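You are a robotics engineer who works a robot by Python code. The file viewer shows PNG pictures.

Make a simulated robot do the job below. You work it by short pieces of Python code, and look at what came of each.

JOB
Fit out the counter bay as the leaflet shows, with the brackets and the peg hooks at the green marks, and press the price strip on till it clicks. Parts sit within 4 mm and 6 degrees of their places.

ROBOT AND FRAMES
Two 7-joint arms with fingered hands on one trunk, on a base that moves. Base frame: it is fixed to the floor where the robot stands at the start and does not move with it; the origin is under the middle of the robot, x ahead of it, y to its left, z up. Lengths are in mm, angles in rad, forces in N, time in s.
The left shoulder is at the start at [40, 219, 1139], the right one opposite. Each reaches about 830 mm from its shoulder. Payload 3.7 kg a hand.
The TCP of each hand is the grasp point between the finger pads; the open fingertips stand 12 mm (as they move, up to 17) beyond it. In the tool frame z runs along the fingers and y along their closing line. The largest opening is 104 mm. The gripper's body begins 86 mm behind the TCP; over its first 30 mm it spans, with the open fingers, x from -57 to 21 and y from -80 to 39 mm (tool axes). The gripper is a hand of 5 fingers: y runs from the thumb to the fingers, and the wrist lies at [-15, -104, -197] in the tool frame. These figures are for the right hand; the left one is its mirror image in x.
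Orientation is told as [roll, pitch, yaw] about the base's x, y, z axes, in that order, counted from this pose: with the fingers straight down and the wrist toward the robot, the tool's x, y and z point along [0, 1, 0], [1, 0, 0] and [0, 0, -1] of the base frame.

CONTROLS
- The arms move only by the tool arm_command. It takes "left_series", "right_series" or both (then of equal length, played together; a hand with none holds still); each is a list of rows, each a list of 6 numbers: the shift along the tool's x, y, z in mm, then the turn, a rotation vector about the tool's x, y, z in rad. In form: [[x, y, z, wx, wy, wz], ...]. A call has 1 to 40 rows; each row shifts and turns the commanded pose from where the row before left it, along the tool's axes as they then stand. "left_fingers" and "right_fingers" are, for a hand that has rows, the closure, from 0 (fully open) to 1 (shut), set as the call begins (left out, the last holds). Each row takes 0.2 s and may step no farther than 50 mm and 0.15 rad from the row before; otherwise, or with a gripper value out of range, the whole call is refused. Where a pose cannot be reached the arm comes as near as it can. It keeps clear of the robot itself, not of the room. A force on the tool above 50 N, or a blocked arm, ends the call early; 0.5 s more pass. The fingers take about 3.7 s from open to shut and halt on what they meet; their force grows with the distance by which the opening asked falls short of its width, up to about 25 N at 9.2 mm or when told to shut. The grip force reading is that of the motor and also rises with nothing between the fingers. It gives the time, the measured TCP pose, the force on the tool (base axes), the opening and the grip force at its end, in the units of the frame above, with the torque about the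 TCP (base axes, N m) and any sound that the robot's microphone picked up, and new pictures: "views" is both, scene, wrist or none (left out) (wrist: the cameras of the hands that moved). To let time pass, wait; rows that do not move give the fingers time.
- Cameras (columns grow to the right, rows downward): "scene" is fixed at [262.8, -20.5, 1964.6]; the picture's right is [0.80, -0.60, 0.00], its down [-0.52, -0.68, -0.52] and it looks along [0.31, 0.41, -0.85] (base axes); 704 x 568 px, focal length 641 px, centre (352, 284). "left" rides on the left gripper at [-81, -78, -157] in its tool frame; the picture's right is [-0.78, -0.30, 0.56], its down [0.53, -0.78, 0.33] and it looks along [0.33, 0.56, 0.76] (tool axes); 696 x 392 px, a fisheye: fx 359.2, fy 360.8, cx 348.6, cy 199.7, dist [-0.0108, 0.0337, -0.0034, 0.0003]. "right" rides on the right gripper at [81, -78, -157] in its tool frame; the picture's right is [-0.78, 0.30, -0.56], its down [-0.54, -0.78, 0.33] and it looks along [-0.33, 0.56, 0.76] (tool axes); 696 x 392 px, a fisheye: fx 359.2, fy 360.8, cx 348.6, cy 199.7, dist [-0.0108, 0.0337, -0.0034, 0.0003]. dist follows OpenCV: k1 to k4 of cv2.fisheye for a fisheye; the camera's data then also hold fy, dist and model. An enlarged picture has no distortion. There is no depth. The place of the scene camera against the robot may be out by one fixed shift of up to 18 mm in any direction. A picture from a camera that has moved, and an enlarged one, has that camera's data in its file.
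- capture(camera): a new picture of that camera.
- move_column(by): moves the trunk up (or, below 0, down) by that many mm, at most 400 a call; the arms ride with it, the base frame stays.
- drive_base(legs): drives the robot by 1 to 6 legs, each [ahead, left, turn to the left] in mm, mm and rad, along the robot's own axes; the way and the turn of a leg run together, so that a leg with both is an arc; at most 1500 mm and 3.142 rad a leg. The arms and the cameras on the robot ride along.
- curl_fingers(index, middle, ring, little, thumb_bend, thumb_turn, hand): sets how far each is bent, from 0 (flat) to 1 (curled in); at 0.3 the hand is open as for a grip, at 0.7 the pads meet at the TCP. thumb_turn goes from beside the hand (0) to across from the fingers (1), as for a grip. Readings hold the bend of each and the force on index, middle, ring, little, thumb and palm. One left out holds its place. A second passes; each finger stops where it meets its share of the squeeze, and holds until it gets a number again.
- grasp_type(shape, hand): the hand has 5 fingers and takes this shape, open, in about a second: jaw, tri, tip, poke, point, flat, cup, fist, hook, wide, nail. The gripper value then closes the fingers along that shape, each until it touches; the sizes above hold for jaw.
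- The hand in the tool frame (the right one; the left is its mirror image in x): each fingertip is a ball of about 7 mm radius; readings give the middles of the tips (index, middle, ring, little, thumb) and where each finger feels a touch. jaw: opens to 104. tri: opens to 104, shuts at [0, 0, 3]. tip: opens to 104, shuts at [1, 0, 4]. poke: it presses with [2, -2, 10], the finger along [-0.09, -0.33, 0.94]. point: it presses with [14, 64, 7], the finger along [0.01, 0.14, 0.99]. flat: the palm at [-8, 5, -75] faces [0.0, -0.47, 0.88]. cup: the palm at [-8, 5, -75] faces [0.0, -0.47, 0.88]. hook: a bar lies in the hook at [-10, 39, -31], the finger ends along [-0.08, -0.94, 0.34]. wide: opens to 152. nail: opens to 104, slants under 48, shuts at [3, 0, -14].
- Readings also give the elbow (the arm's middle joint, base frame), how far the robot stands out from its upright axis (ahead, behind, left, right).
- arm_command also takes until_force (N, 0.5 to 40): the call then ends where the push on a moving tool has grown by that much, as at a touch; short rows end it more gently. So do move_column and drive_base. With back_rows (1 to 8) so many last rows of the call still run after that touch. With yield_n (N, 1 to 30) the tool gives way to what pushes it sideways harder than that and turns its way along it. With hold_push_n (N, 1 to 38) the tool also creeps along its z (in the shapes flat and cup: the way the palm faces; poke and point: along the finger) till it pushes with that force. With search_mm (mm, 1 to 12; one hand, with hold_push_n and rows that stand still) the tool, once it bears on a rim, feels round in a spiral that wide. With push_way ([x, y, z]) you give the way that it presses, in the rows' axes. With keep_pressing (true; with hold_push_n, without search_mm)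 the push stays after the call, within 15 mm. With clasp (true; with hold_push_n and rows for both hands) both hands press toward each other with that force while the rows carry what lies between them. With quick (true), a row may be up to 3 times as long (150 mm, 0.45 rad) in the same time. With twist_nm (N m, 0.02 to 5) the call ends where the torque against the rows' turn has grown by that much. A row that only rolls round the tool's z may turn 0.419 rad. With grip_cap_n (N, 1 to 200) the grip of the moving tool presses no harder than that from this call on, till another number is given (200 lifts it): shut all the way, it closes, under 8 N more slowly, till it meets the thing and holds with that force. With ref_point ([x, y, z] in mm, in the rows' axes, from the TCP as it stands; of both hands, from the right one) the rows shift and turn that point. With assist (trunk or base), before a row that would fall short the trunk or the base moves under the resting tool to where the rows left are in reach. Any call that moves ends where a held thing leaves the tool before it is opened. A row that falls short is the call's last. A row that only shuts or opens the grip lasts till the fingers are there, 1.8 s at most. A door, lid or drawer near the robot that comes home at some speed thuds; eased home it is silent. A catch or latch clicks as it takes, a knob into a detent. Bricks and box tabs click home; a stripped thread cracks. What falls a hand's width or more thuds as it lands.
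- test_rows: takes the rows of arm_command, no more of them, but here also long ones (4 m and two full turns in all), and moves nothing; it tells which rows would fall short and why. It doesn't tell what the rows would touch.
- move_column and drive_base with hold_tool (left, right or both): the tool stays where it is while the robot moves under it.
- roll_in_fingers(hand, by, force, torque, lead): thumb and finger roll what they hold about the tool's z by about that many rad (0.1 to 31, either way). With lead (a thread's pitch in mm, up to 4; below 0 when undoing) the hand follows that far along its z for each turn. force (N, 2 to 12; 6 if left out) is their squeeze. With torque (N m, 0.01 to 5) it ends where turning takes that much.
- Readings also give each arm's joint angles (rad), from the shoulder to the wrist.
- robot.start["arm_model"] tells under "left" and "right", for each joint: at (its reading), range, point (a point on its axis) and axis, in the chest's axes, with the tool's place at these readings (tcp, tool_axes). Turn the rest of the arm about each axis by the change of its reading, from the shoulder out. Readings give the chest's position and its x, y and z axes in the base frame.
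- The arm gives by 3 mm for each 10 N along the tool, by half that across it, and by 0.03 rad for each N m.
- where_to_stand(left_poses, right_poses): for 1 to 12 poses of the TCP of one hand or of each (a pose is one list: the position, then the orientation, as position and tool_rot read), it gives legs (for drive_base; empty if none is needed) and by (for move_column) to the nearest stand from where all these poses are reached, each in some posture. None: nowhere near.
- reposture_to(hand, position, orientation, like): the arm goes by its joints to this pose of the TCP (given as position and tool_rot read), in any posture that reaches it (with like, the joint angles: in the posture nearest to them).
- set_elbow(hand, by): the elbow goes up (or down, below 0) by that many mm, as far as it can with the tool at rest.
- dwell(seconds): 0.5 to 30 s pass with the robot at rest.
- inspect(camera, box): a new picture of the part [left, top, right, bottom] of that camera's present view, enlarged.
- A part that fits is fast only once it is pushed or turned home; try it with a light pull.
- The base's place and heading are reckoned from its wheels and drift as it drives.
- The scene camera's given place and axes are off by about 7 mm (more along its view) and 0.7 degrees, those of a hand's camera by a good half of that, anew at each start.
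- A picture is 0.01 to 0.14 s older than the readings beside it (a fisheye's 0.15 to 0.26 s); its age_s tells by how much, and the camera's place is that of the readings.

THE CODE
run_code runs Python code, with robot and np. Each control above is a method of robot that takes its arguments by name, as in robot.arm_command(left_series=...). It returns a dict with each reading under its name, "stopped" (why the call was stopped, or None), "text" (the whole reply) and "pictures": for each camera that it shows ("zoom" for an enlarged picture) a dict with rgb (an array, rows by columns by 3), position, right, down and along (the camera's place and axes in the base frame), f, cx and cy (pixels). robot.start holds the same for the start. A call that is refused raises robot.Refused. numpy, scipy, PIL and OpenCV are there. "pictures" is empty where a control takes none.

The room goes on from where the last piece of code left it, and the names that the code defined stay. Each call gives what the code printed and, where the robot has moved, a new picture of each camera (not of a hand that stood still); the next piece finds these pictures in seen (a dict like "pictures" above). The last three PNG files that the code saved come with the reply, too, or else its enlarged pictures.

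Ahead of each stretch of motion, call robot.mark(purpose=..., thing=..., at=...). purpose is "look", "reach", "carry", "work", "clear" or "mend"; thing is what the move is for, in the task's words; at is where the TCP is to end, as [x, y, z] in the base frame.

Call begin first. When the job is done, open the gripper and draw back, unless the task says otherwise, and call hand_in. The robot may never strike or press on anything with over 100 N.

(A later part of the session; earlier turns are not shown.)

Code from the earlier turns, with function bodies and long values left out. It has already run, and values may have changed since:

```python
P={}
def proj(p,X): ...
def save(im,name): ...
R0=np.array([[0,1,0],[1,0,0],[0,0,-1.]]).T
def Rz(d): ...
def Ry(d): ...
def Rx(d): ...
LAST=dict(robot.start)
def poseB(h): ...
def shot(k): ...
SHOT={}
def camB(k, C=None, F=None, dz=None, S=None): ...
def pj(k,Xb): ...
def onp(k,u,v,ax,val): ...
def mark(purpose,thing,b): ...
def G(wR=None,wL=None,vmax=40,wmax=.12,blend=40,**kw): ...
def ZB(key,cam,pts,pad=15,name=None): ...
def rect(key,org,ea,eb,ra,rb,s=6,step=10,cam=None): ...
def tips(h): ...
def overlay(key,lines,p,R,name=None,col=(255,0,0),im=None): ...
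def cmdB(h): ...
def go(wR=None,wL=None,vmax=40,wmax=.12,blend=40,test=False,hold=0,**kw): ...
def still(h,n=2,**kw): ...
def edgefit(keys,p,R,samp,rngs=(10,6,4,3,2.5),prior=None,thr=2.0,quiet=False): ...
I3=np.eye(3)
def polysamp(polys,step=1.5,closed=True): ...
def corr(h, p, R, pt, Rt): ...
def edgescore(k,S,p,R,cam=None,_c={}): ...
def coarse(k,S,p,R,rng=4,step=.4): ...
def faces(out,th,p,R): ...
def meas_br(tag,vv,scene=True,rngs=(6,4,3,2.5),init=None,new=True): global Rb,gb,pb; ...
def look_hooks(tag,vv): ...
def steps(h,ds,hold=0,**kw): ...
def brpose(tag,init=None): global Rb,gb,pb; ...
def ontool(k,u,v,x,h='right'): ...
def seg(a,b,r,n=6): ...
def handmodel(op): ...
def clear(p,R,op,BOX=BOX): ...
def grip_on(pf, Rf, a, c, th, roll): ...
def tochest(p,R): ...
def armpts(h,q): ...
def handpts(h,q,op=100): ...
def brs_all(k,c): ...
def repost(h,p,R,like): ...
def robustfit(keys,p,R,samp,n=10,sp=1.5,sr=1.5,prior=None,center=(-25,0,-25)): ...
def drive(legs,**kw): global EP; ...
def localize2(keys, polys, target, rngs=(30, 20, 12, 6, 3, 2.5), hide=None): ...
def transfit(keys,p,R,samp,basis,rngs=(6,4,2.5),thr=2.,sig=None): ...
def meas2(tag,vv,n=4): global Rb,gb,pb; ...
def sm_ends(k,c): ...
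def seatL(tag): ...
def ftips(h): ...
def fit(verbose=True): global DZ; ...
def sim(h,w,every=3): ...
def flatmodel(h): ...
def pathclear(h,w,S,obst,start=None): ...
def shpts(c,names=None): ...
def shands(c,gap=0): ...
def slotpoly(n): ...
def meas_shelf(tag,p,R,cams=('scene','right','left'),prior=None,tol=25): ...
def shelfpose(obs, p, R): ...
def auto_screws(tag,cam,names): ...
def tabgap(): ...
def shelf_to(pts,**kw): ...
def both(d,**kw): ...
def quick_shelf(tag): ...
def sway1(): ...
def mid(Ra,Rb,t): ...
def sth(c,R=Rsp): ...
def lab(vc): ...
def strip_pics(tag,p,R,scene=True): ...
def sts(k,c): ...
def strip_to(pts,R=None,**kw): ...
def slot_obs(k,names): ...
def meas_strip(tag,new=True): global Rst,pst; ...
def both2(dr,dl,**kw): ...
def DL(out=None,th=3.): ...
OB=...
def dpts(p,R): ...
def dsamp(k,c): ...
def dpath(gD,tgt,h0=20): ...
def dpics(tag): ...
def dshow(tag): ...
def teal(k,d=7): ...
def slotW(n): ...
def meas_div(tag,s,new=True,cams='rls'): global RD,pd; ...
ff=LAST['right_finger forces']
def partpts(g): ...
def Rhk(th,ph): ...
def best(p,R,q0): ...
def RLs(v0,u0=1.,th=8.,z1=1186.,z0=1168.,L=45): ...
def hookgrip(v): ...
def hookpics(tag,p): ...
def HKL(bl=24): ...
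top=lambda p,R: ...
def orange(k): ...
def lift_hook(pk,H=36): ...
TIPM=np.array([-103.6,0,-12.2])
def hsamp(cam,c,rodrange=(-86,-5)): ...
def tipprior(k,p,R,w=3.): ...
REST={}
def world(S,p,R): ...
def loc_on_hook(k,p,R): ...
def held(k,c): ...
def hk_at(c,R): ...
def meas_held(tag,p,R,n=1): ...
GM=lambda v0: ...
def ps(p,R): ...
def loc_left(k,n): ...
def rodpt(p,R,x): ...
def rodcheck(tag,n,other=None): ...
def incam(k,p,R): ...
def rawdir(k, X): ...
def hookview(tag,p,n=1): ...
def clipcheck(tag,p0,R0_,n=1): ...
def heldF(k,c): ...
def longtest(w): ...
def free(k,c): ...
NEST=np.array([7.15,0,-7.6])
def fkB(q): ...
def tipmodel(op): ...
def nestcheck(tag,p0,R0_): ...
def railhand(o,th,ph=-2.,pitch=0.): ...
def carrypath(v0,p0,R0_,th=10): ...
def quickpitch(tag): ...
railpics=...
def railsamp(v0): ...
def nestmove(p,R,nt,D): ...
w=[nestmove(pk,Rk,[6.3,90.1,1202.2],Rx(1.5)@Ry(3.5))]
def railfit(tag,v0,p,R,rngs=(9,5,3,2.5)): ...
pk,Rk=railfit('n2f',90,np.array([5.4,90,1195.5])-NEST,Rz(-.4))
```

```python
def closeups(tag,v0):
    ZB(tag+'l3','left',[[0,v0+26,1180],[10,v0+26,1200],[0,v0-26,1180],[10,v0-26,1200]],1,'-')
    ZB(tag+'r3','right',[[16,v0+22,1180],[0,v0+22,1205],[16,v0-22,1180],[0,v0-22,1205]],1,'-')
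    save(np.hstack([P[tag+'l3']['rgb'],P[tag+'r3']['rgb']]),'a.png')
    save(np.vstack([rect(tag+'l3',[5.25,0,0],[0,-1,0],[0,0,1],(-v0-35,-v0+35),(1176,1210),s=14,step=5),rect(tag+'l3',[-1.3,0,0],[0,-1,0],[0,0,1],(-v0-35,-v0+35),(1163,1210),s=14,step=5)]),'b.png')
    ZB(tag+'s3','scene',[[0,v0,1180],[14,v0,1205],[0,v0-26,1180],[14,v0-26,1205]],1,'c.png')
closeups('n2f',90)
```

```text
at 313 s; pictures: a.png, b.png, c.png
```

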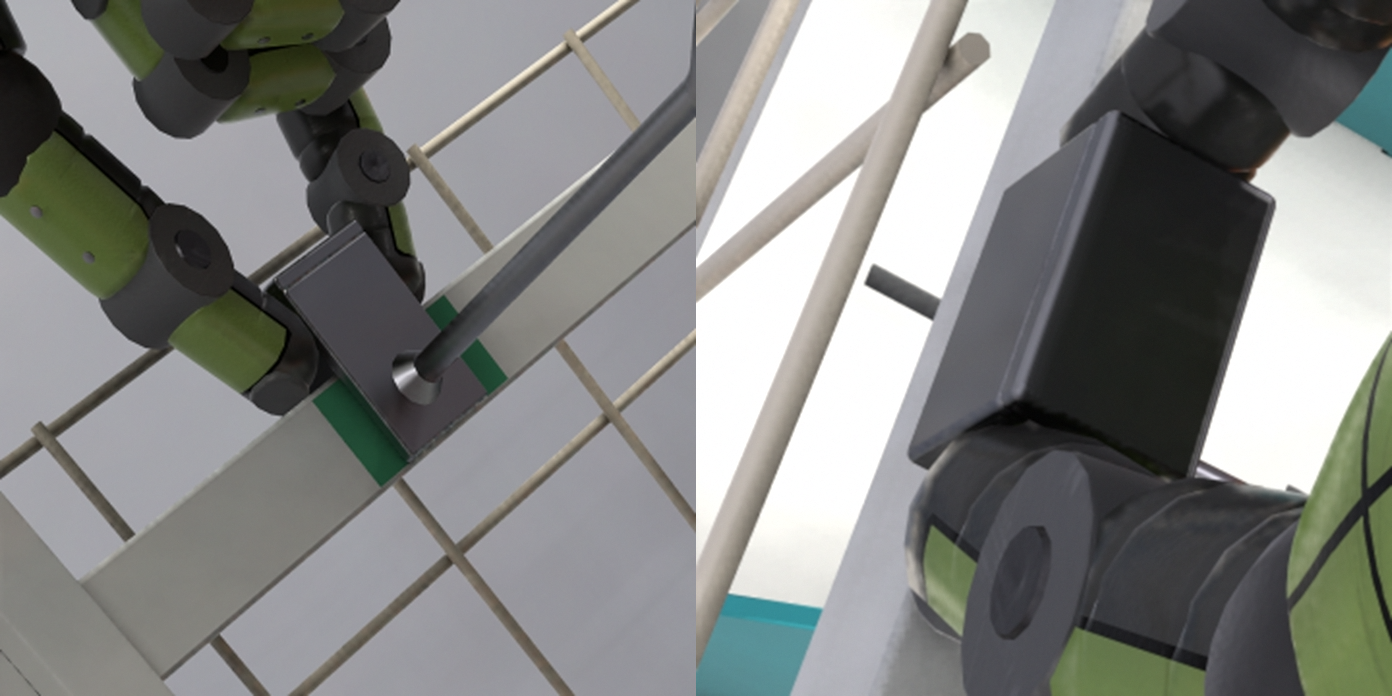

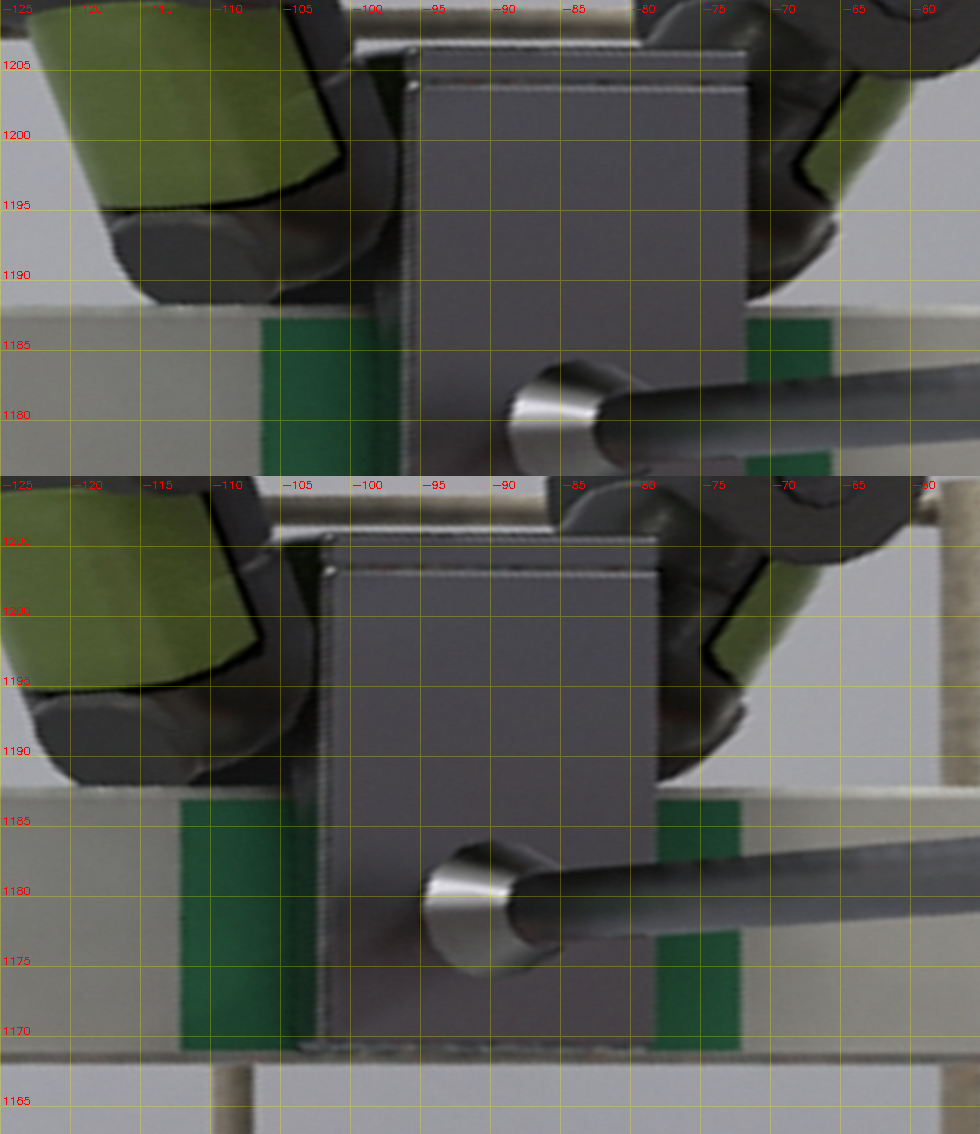

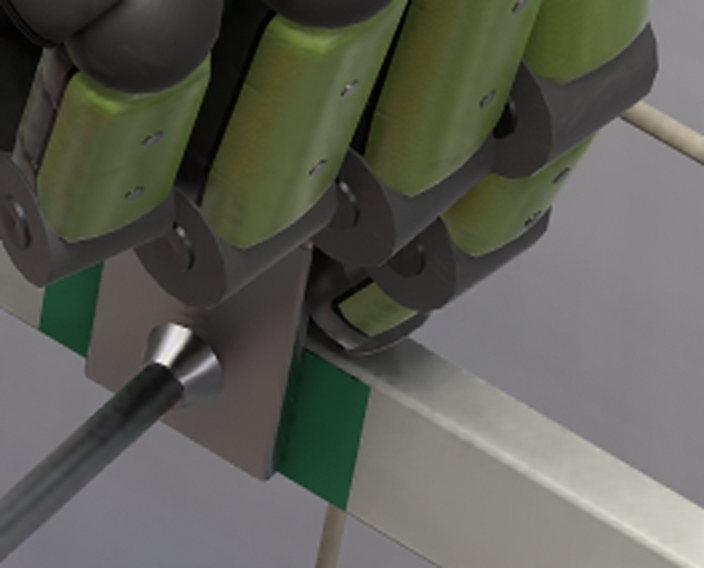

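```python
im=rect('n2fr',[0,0,1186.7],[0,1,0],[1,0,0],(55,135),(-4,22),s=16,step=2)
im2=rect('n2fr3',[0,0,1186.7],[0,1,0],[1,0,0],(55,135),(-4,22),s=16,step=2)
f=lambda a:np.clip((a.astype('f4')-70)*1.9,0,255).astype('u1')
save(np.vstack([f(im),f(im2)]),'a.png')
ot=min(orange('n2flw'),key=lambda a:np.linalg.norm(a[0]-[481,200]))[0];print(ot,onp('n2flw',*ot,0,-105.0),onp('n2flw',*ot,1,90))
```

```text
[481.026 201.388] [-105.      90.462 1194.426] [-104.652   90.    1194.464]
at 313 s; pictures: a.png
```

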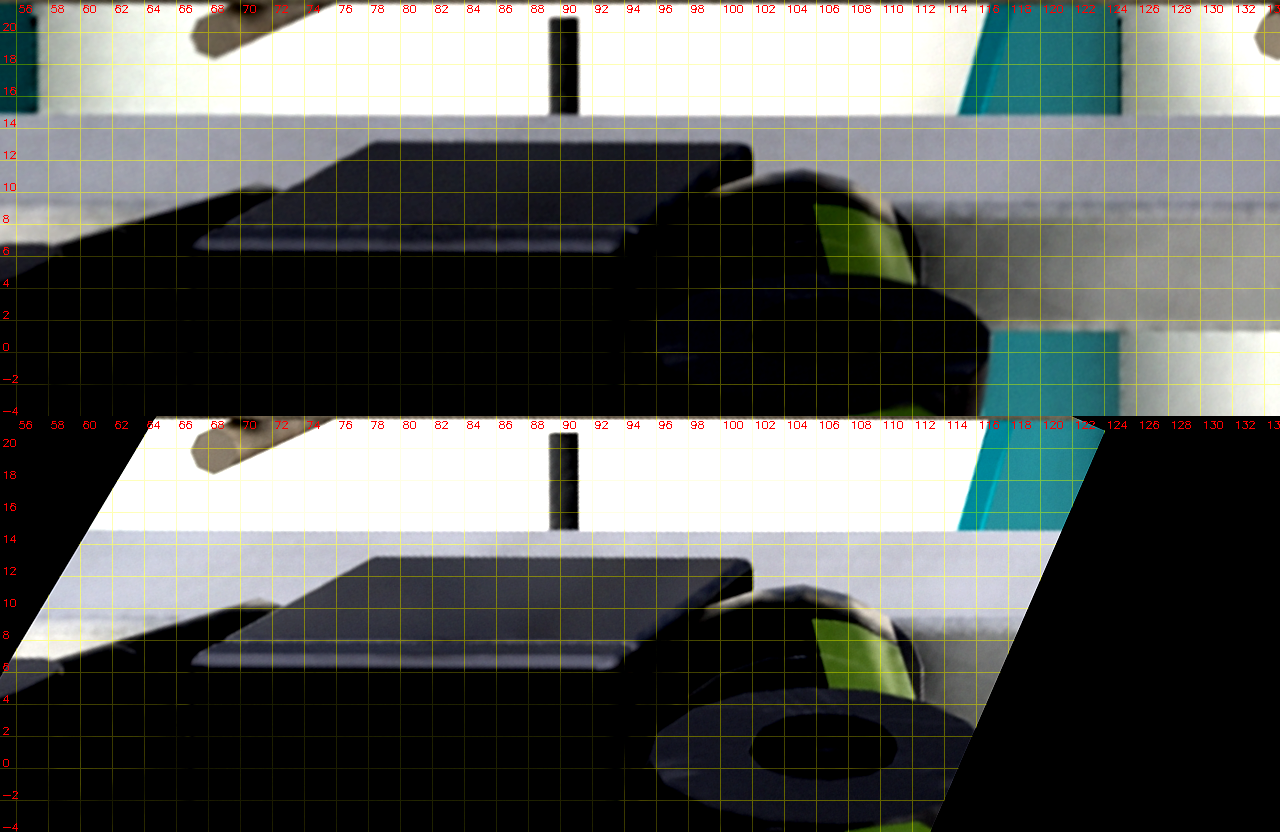

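```python
r=steps('right',[[0,0,-.8]],hold=1)
r=still('right',3,right_fingers=0.7);tips('right')
railpics('n2g',90)
save(np.hstack([P['n2gl']['rgb'],P['n2glw']['rgb']]),'a.png');save(P['n2gr']['rgb'],'b.png')
```

```text
t 313.5 stopped: None []
  right p [   6.4   91.  1199.9] err [-0.1 -0.2  0.7] rpy [  6.7  -0.6 -90.1] F [-1.9  0.3  1.6] M [ 0.06  0.04 -0.02] w 18.2 ff [5.5, 0.1, 0.0, 0.0, 6.7, 0.1] q [ 2.    0.05 -1.92  0.74  1.46 -1.96  2.1 ]
t 315.2 stopped: None []
  right p [   6.5   90.9 1200.2] err [-0.1 -0.3  1. ] rpy [  6.7  -0.5 -90.1] F [-0.4 -0.9  2.3] M [0.09 0.02 0.01] w 33.4 ff [0.0, 0.0, 0.1, 0.0, 2.3, 0.1] q [ 2.    0.05 -1.92  0.73  1.46 -1.96  2.09]
right [[0.5, 23.0, 4.1], [-8.5, -3.2, -47.9], [-25.1, -6.6, -56.4], [-36.1, -8.4, -62.4], [0.5, -24.6, 3.1]] [0.57, 0.93, 0.95, 0.96, 0.57, 1.0] 0.1 {'right_touch': [None, None, None, None, [-5.3, -26.2, 10.6]]}
at 315 s; pictures: scene, right, a.png, b.png
```

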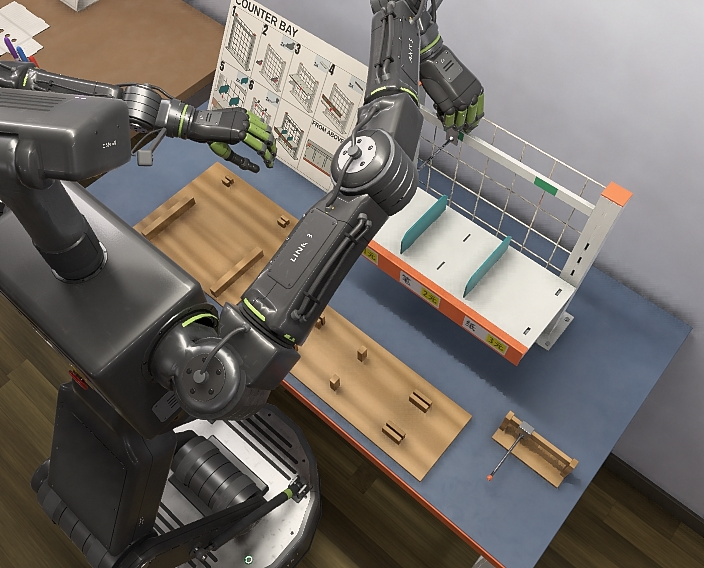

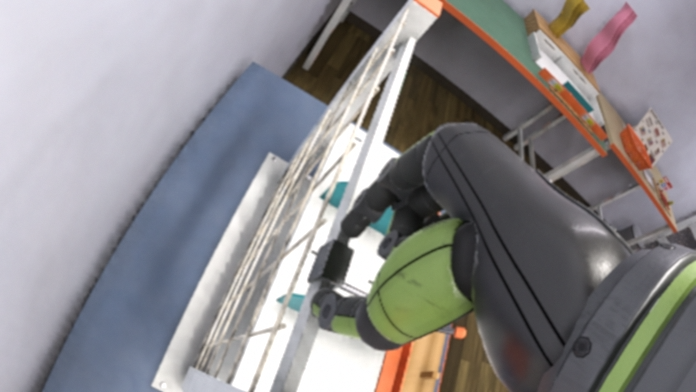

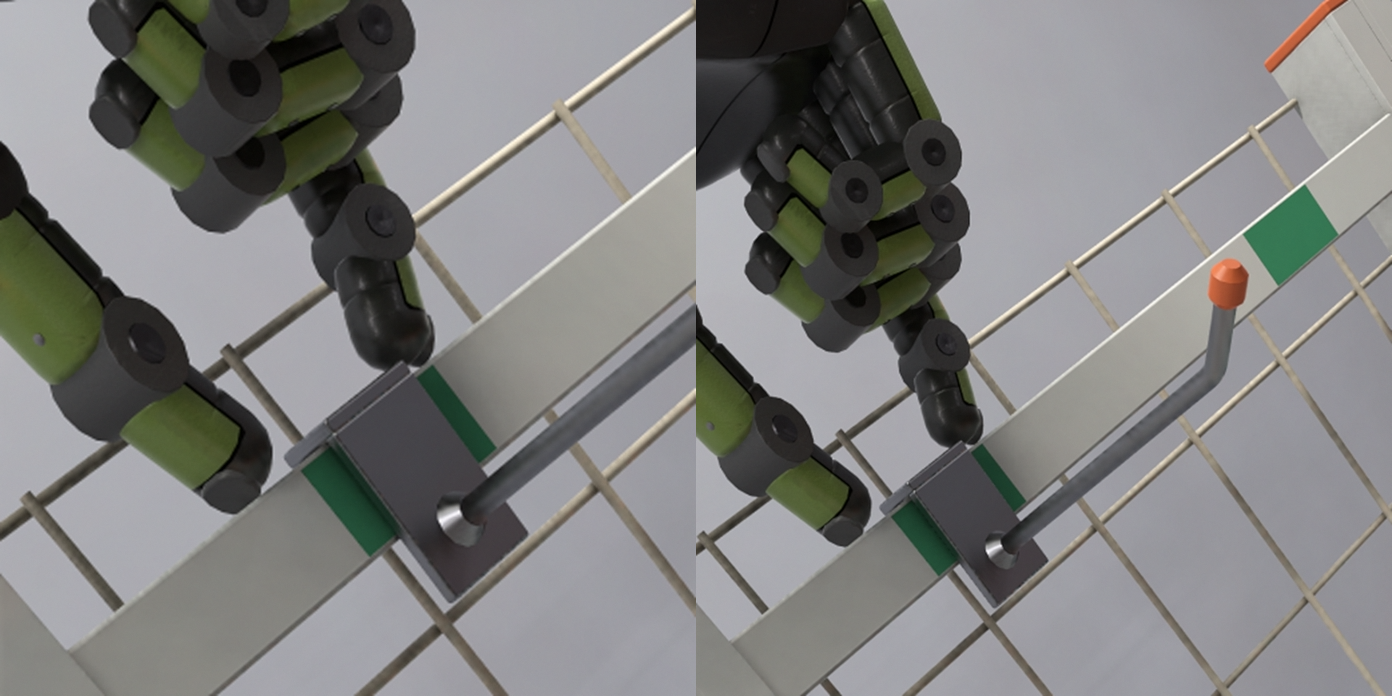

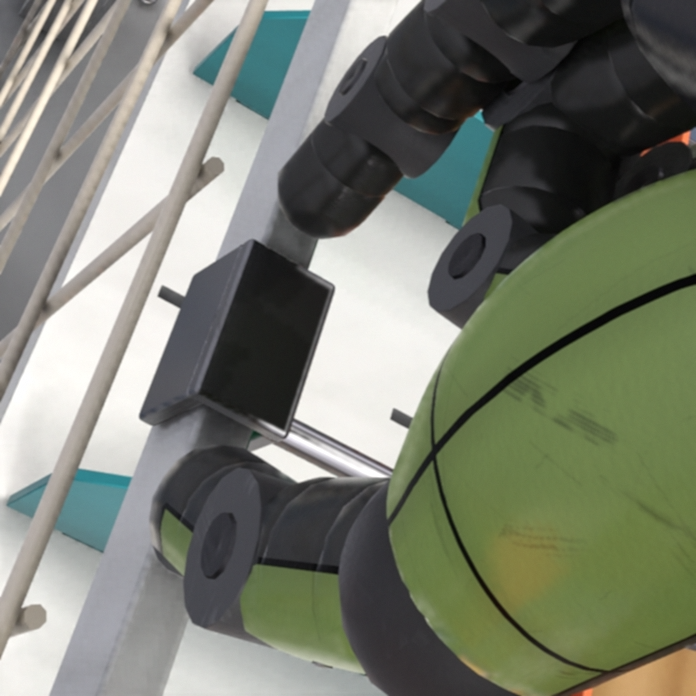

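```python
pHL,RHL=railfit('n2g',90,np.array([-2,90,1190.2]),Ry(-2.3))
pc,Rc=cmdB('right');p1,R1=REST[1]
Rf=Rx(-14)@Ry(-3.5)@R0;gf=p1+R1@[7.1,0,-9.5]-Rf@[0,0.3,3.2]
w=[(pc+[-6,0,28],Rc),([-110,0,1225],Rz(30)@Rhk(16,8)),([-262,-200,1085],Rz(55)@Rhk(10,4)),([-240,-283,950],mid(Rz(55)@Rhk(10,4),Rf,.9)),(gf+[0,4,30],Rf)]
OB['hookL']=(np.array([-110,84,1160]),np.array([0,96,1180]));OB['clipL']=(np.array([-2,78,1153]),np.array([13,102,1190.5]));OB['post1']=(np.array([-229,-250,802]),np.array([-211,-238,877]))
go(w,vmax=42,wmax=.12,blend=30,test=2);sim('right',w+[(gf,Rf),(gf+[0,0,30],Rf),(gf+[-62,-20,32],Rf),(gf+[-64,-20,-37],Ry(-3)@Rf)],3);print(pathclear('right',w+[(gf,Rf)],tipmodel(30),OB))
```

```text
cam shifts [-0.5  -0.52  0.6 ] [-0.96  2.4   0.  ]
 n [157, 156, 73] med 0.6 p [  -2.53   90.53 1189.63] rpy [-0.81 -2.76  0.92] sd [0.03 0.05 0.03] [0.11 0.09 0.13]
 back plate inner lower edge [  10.   102.5 1171.3] [  10.4   78.5 1171.6] front plate inner lower edge [   1.8   90.1 1152.8] nest [   5.    90.5 1182.4]
22 rows: ['every row is in reach']
right 0 [   7.   91. 1199.] [ 1.99  0.04 -1.92  0.73  1.46 -1.96  2.1 ] 0.0 elbow [-273.   37. 1351.]
right 3 [ -21.   73. 1227.] [ 2.1   0.23 -1.87  1.06  1.49 -1.95  2.15] 0.0 elbow [-292.  -24. 1379.]
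right 6 [ -90.   16. 1225.] [ 2.2   0.71 -1.78  1.69  1.48 -1.79  2.1 ] 0.0 elbow [-358. -163. 1372.]
right 9 [-153.  -57. 1185.] [ 2.22  1.13 -1.79  2.04  1.4  -1.69  1.86] 0.0 elbow [-439. -248. 1317.]
right 12 [-215. -138. 1129.] [ 2.2   1.55 -1.83  2.23  1.28 -1.59  1.45] 0.0 elbow [-541. -287. 1239.]
right 15 [-259. -209. 1070.] [ 2.15  1.89 -1.87  2.23  1.19 -1.41  0.94] 0.0 elbow [-629. -278. 1179.]
right 18 [-248. -251. 1001.] [ 2.05  1.94 -2.03  2.13  1.04 -1.08  0.56] 0.0 elbow [-646. -273. 1176.]
right 21 [-230. -279.  923.] [ 1.98  1.86 -2.28  1.96  0.86 -0.71  0.39] 0.0 elbow [-628. -279. 1186.]
right 24 [-249. -288.  901.] [ 1.93  1.9  -2.3   1.95  0.82 -0.62  0.36] 0.0 elbow [-643. -276. 1185.]
right 27 [-284. -299.  842.] [ 2.05  2.03 -2.54  1.88  0.65 -0.44  0.36] 0.0 elbow [-673. -260. 1153.]
right 28 [-285. -299.  833.] [ 1.99  1.97 -2.57  1.86  0.5  -0.37  0.55] 0.0 elbow [-662. -267. 1166.]
{'strip': 44, 'shelf': 48, 'rail': 0, 'grid': 8, 'upL': 33, 'stand': 10, 'rod1': -7, 'table': 56, 'base': 49, 'clip1': 7, 'hookL': 15, 'clipL': 3, 'post1': 22}
at 315 s; pictures: scene, a.png, b.png
```

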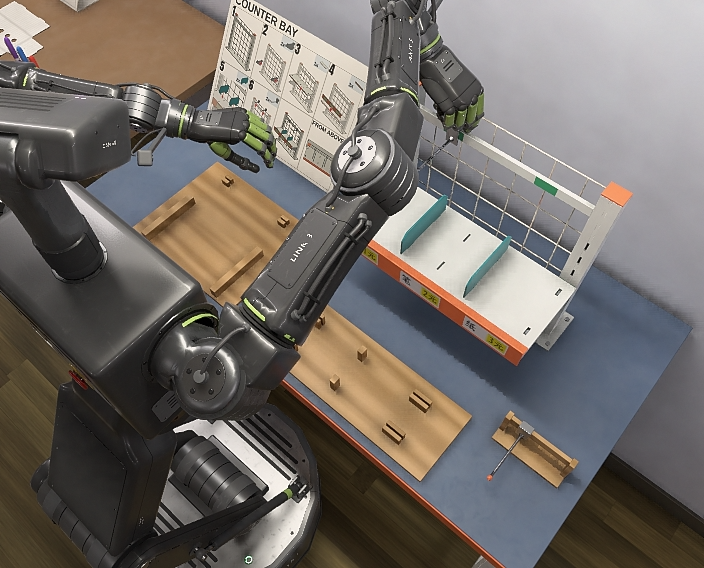

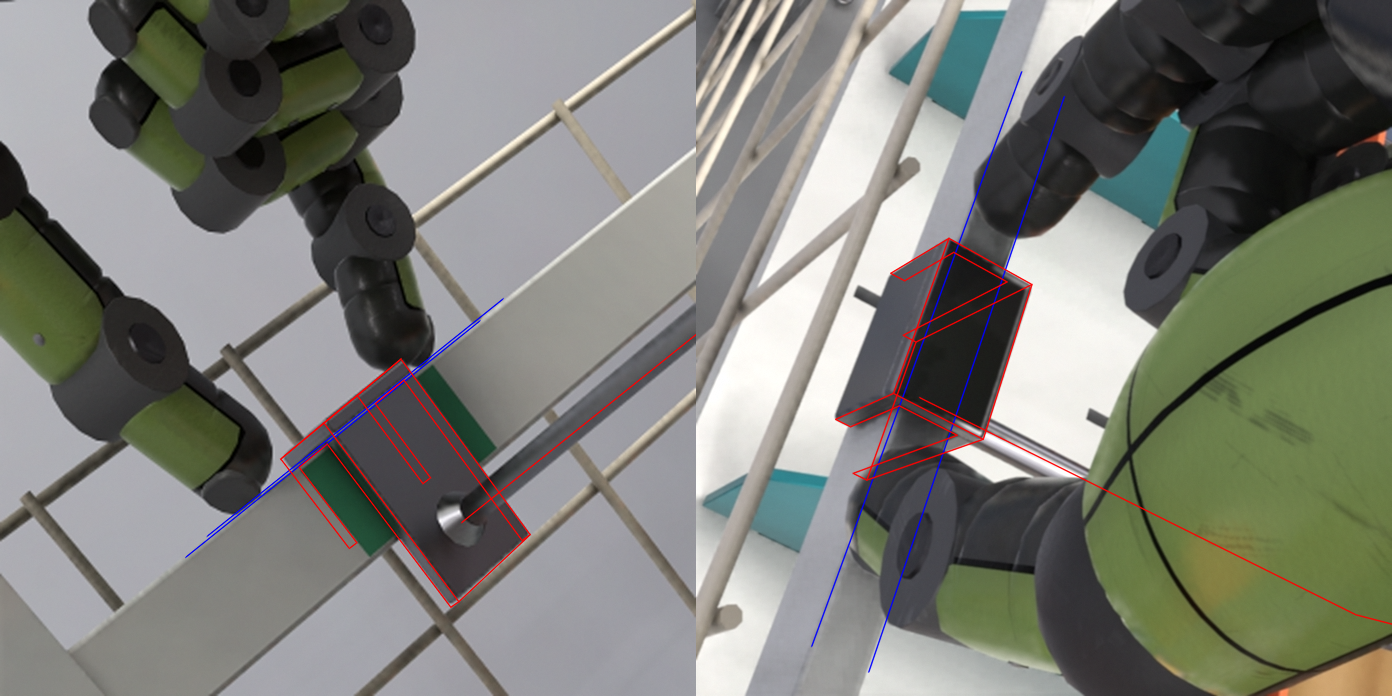

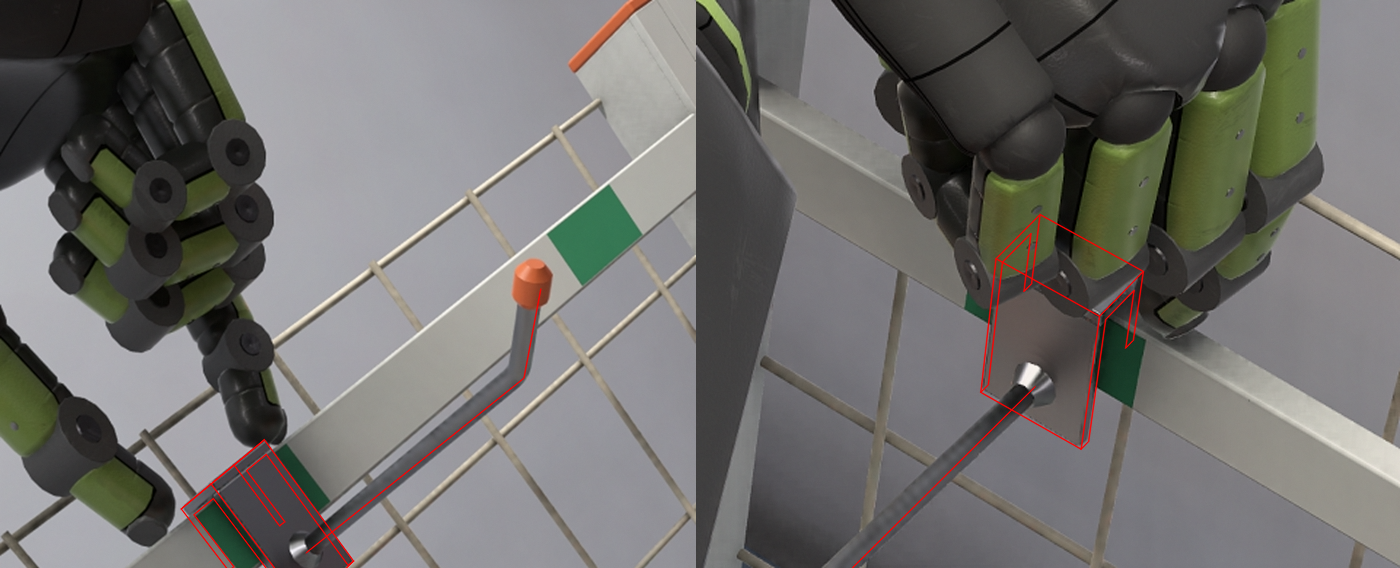

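```python
mark('clear','peg hook',w[0][0]);mark('reach','peg hook',gf)
r=G(w,vmax=42,wmax=.12,blend=30)
r=G([(gf+[0.5,0,0.5],Rf)],vmax=10,hold=3,right_fingers=0.77);tips('right')
nestcheck('k1a',p1,R1)
```

```text
t 320.2 stopped: None []
  right p [-220.8 -277.1  899.2] err [-0.  -2.1 -0.6] rpy [-13.7  -3.2   1.2] F [ 0.2 -0.2  0.1] M [ 0.   -0.03  0.01] w 32.1 ff [0.0, 0.0, 0.1, 0.0, 0.0, 0.1] q [ 1.81  1.75 -2.24  1.91  0.78 -0.58  0.52]
t 322.7 stopped: None []
  right p [-219.6 -279.3  871.2] err [ 0.7 -0.2  0.9] rpy [-13.7  -3.2   1.1] F [-0.1 -0.  -0.2] M [ 0.02  0.03 -0.01] w 25.4 ff [0.0, 0.0, 0.1, 0.0, 0.1, 0.0] q [ 1.64  1.68 -2.21  1.85  0.62 -0.48  0.74]
right [[-0.1, 18.5, 4.2], [-8.0, -3.9, -46.5], [-24.8, -6.7, -54.5], [-36.3, -7.3, -62.1], [0.0, -20.0, 2.6]] [0.6, 0.93, 0.95, 0.96, 0.6, 1.0] 0.1 {}
shift [-1.9 -1.2 -0.3] tips in hook frame [array([24.6, -1.4, -8.9]), array([-13.9,  -1.7,  -8.1])]
at 323 s; pictures: scene, right, a.png, b.png
```

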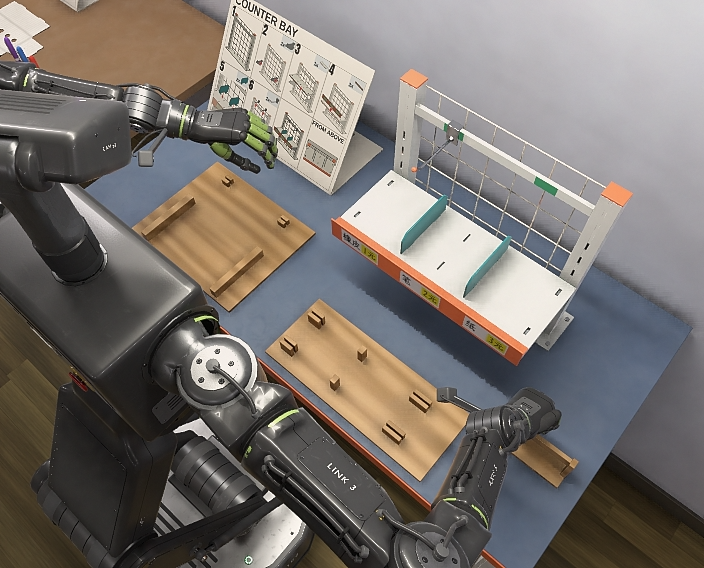

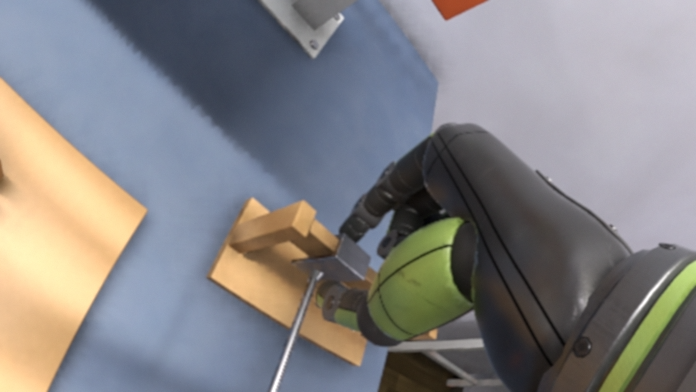

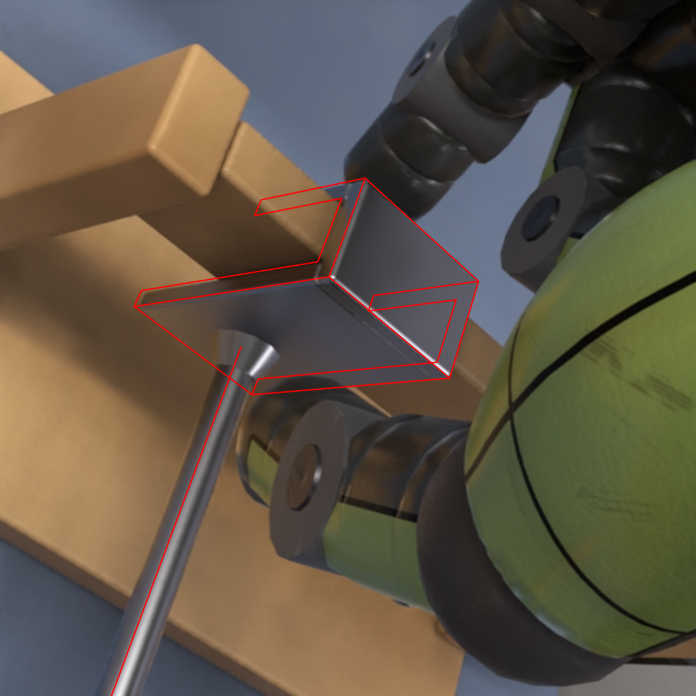

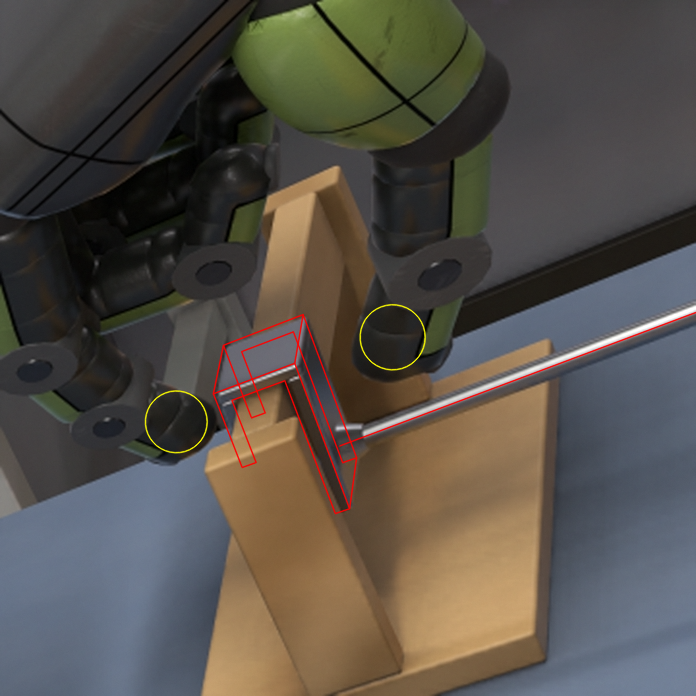

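```python
r=steps('right',[[0.6,0.4,0.2],[0.5,0.3,0.2]],hold=3,right_fingers=1.0,grip_cap_n=10);tips('right')
ff=LAST['right_finger forces'];assert ff[0]>2 and ff[4]>2 and 10<LAST['right_width']<16
pt1=np.array([-292,-298,838.9]);mark('carry','peg hook',pt1+[7,0,-6])
r=G([corr('right',p1,R1,p1+[0,0,6],Ry(1.)@R1),corr('right',p1,R1,p1+[0,0,30],Ry(1.)@R1)],vmax=6,wmax=.03,blend=4,hold=2,until_force=4);tips('right')
pk=p1+[0,0,poseB('right')[0][2]-870.5];Rk=Ry(1.)@R1
def heldview(tag,pk,Rk):
    hookpics(tag,pk);ZB(tag+'r2','right',[pk+[16,14,0],pk+[16,-14,8],pk+[-108,0,-12],pk+[0,14,-40]],6,'-')
    ot=min(orange(tag+'l'),key=lambda a:np.linalg.norm(a[0]-pj(tag+'l',[pk+Rk@TIPM])[0]))[0];n=pk+Rk@NEST
    a=min((np.linalg.norm(pj(tag+'l',[n+Ry(a)@Rk@(TIPM-NEST)])[0]-ot),a) for a in np.arange(-20,20,.25))[1];Rk=Ry(a)@Rk;pk=n-Rk@NEST
    pk=coarse(tag+'r2',hsamp('right',np.array([-90,60,170]),(-86,-22)),pk,Rk,rng=4,step=.4)
    pk,Rk=edgefit([tag+'r2',tag+'l'],pk,Rk,heldF,rngs=(8,5,3,2.5),prior=tipprior(tag+'l',pk,Rk))
    overlay(tag+'r2',HKL(19),pk,Rk,'a.png');overlay(tag+'l',HKL(19),pk,Rk,'b.png');return pk,Rk
pk,Rk=heldview('k1b',pk,Rk)
```

```text
t 324.7 stopped: None []
  right p [-217.4 -277.7  870.3] err [ 1.7  0.7 -0.4] rpy [-13.7  -3.2   1.1] F [ 2.2 -0.6  0.3] M [-0.01 -0.04 -0.05] w 8.8 ff [10.0, 0.0, 0.0, 0.0, 8.1, 0.0] q [ 1.65  1.67 -2.22  1.85  0.61 -0.48  0.74]
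right [[2.2, 11.2, 5.0], [-8.2, -3.7, -55.1], [-23.9, -6.6, -62.6], [-35.9, -7.8, -68.6], [0.0, -13.0, 2.0]] [0.65, 0.98, 1.0, 1.0, 0.65, 1.0] 10.1 {'right_touch': [[2.2, 7.2, 3.7], None, None, None, [-0.2, -7.7, 3.2]]}
Traceback (most recent call last):
  File "code195", line 2, in <module>
    ff=LAST['right_finger forces'];assert ff[0]>2 and ff[4]>2 and 10<LAST['right_width']<16
                                          ^^^^^^^^^^^^^^^^^^^^^^^^^^^^^^^^^^^^^^^^^^^^^^^^^
AssertionError
at 325 s; pictures: scene, right
```

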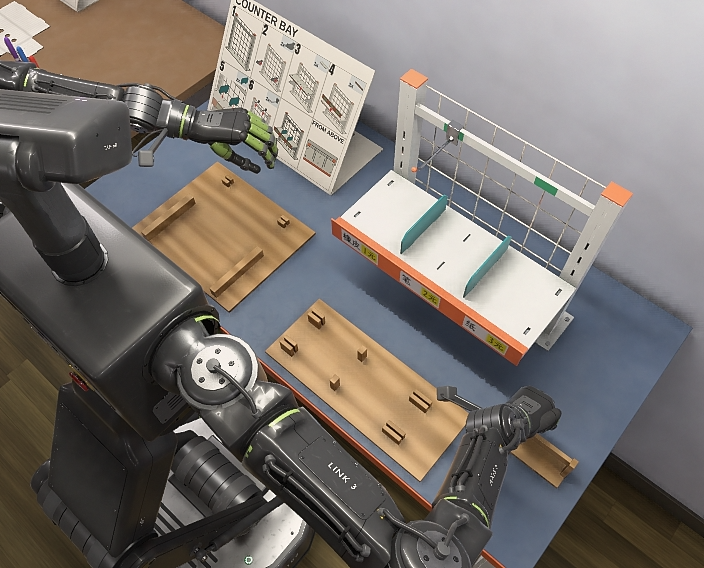

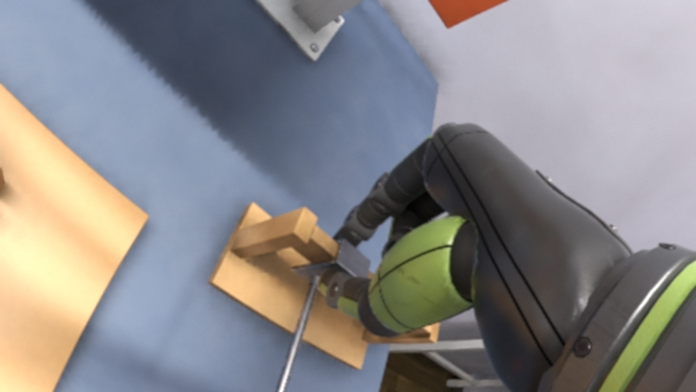

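```python
pt1=np.array([-292,-298,838.9]);mark('carry','peg hook',pt1+[7,0,-6])
r=G([corr('right',p1,R1,p1+[0.6,0,6],Ry(.5)@R1),corr('right',p1,R1,p1+[0.6,0,30],Ry(.5)@R1)],vmax=6,wmax=.03,blend=4,hold=2,until_force=5);tips('right')
pk=p1+[0,0,poseB('right')[0][2]-870.5];Rk=Ry(.5)@R1
def heldview(tag,pk,Rk):
    hookpics(tag,pk);ZB(tag+'r2','right',[pk+[16,14,0],pk+[16,-14,8],pk+[-108,0,-12],pk+[0,14,-40]],6,'-')
    ot=min(orange(tag+'l'),key=lambda a:np.linalg.norm(a[0]-pj(tag+'l',[pk+Rk@TIPM])[0]))[0];n=pk+Rk@NEST
    a=min((np.linalg.norm(pj(tag+'l',[n+Ry(a)@Rk@(TIPM-NEST)])[0]-ot),a) for a in np.arange(-20,20,.25))[1];Rk=Ry(a)@Rk;pk=n-Rk@NEST
    S=hsamp('right',np.array([-90,60,170]),(-86,-22));pk=coarse(tag+'r2',S[S[:,0]>-1],pk,Rk,rng=4,step=.4);n=pk+Rk@NEST
    a=max((edgescore(tag+'r2',S,n-Rz(a)@Rk@NEST,Rz(a)@Rk),a) for a in np.arange(-10,10,.25))[1];Rk=Rz(a)@Rk;pk=n-Rk@NEST
    pk,Rk=edgefit([tag+'r2',tag+'l'],pk,Rk,heldF,rngs=(8,5,3,2.5),prior=tipprior(tag+'l',pk,Rk))
    overlay(tag+'r2',HKL(19),pk,Rk,'a.png');overlay(tag+'l',HKL(19),pk,Rk,'b.png');return pk,Rk
pk,Rk=heldview('k1b',pk,Rk)
```

```text
t 326.9 stopped: None []
  right p [-217.  -279.4  899.8] err [ 1.6 -1.  -0.8] rpy [-13.9  -2.8   1.1] F [-0.6  0.1 -0.5] M [-0.01  0.    0.  ] w 8.4 ff [9.3, 0.0, 0.0, 0.1, 9.3, 0.0] q [ 1.65  1.72 -2.1   1.89  0.77 -0.56  0.56]
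right [[2.2, 11.2, 5.0], [-8.3, -2.0, -59.0], [-25.7, -4.8, -66.2], [-37.1, -4.5, -71.0], [0.7, -13.7, 3.2]] [0.66, 1.0, 1.0, 1.0, 0.65, 1.0] 9.8 {'right_touch': [[2.0, 5.8, 4.5], None, None, None, [0.9, -9.2, 3.6]]}
 n [209, 77] med 0.54 p [-225.03 -281.54  904.47] rpy [-0.26 -0.84  2.06] sd [0.07 0.12 0.11] [0.16 0.19 0.14]
at 327 s; pictures: scene, right, a.png, b.png
```

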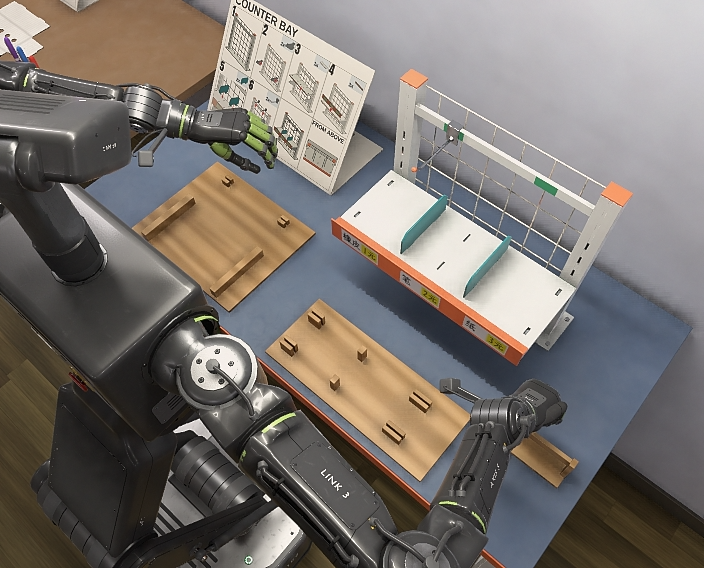

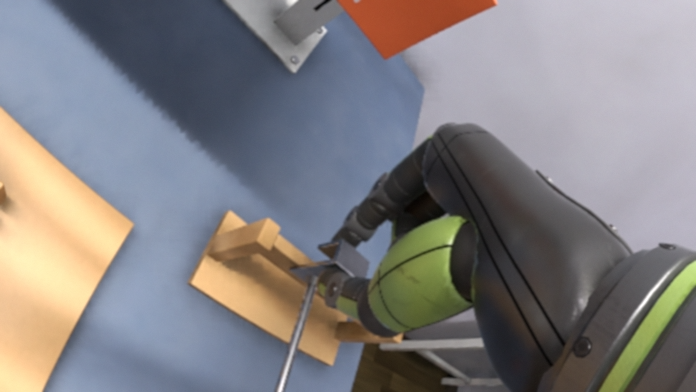

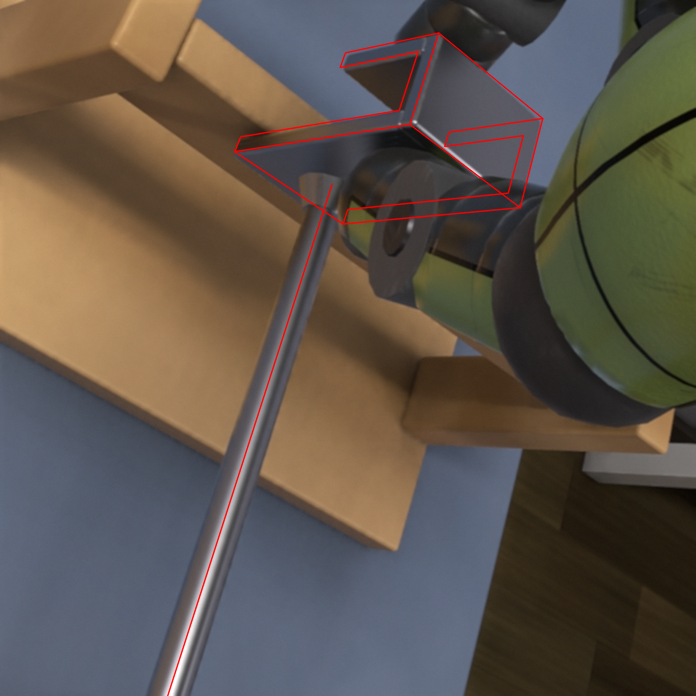

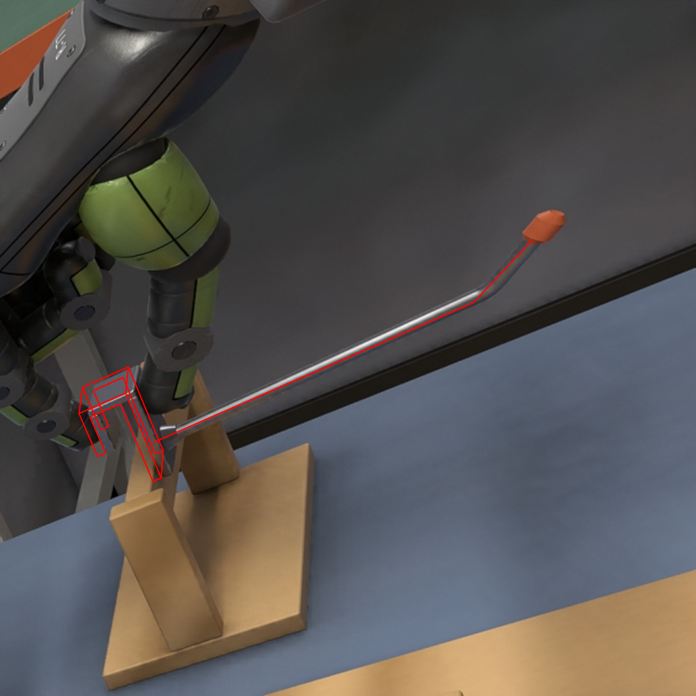

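```python
Rk=Rz(2)@Ry(-1.2);pk=pk+[-1.3,0,.8]
pc,Rc=cmdB('right');pe,Re=corr('right',pk,Rk,pt1+[0,0,6],Ry(-6.3))
for n in ['rod1','clip1']: OB.pop(n,None)
w=[(pc+[-60,-14,4],mid(Rc,Re,.6)),(pe+[0,0,20],Re),(pe,Re)];c=pathclear('right',w,tipmodel(10),OB);print(c);assert min(c.values())>8
r=G(w,vmax=22,wmax=.08,blend=25)
r=steps('right',[[0,0,-2.5],[0,0,-2.2],[0,0,-1.6],[0,0,-1.2],[0,0,-1.]],hold=3,until_force=1.5)
pk,Rk=heldview('k1c',pt1,Ry(-6.3))
```

```text
{'strip': 52, 'shelf': 57, 'stand': 17, 'table': 26, 'post': 51, 'base': 33, 'post1': 27}
t 329.0 stopped: None []
  right p [-282.1 -293.8  838.9] err [ 1.6  1.3 -2.1] rpy [-13.8  -7.6  -0.9] F [ 0.1 -0.  -1.1] M [-0.05 -0.01 -0.06] w 8.4 ff [9.3, 0.1, 0.1, 0.0, 9.3, 0.1] q [ 1.88  1.93 -2.51  1.9   0.31 -0.38  0.83]
t 330.5 stopped: stopped in row 5 (right hand): the force on the tool changed by as much as was asked; the commanded pose now lies on the row's line, as far along as the tool got ["stopped in row 5 (right hand): the force on the tool changed by as much as was asked; the commanded pose now lies on the row's line, as far along as the tool got"]
  right p [-282.3 -293.7  834.8] err [0. 0. 0.] rpy [-13.8  -7.6  -1. ] F [-0.5 -0.   0.8] M [ 0.   -0.05  0.  ] w 8.4 ff [9.6, 0.1, 0.0, 0.0, 9.4, 0.1] q [ 1.91  1.92 -2.55  1.88  0.29 -0.38  0.84]
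 n [168, 73] med 0.4 p [-290.81 -296.5   839.47] rpy [ 0.03 -3.5  -0.71] sd [0.08 0.11 0.12] [0.17 0.21 0.2 ]
at 330 s; pictures: scene, right, a.png, b.png
```

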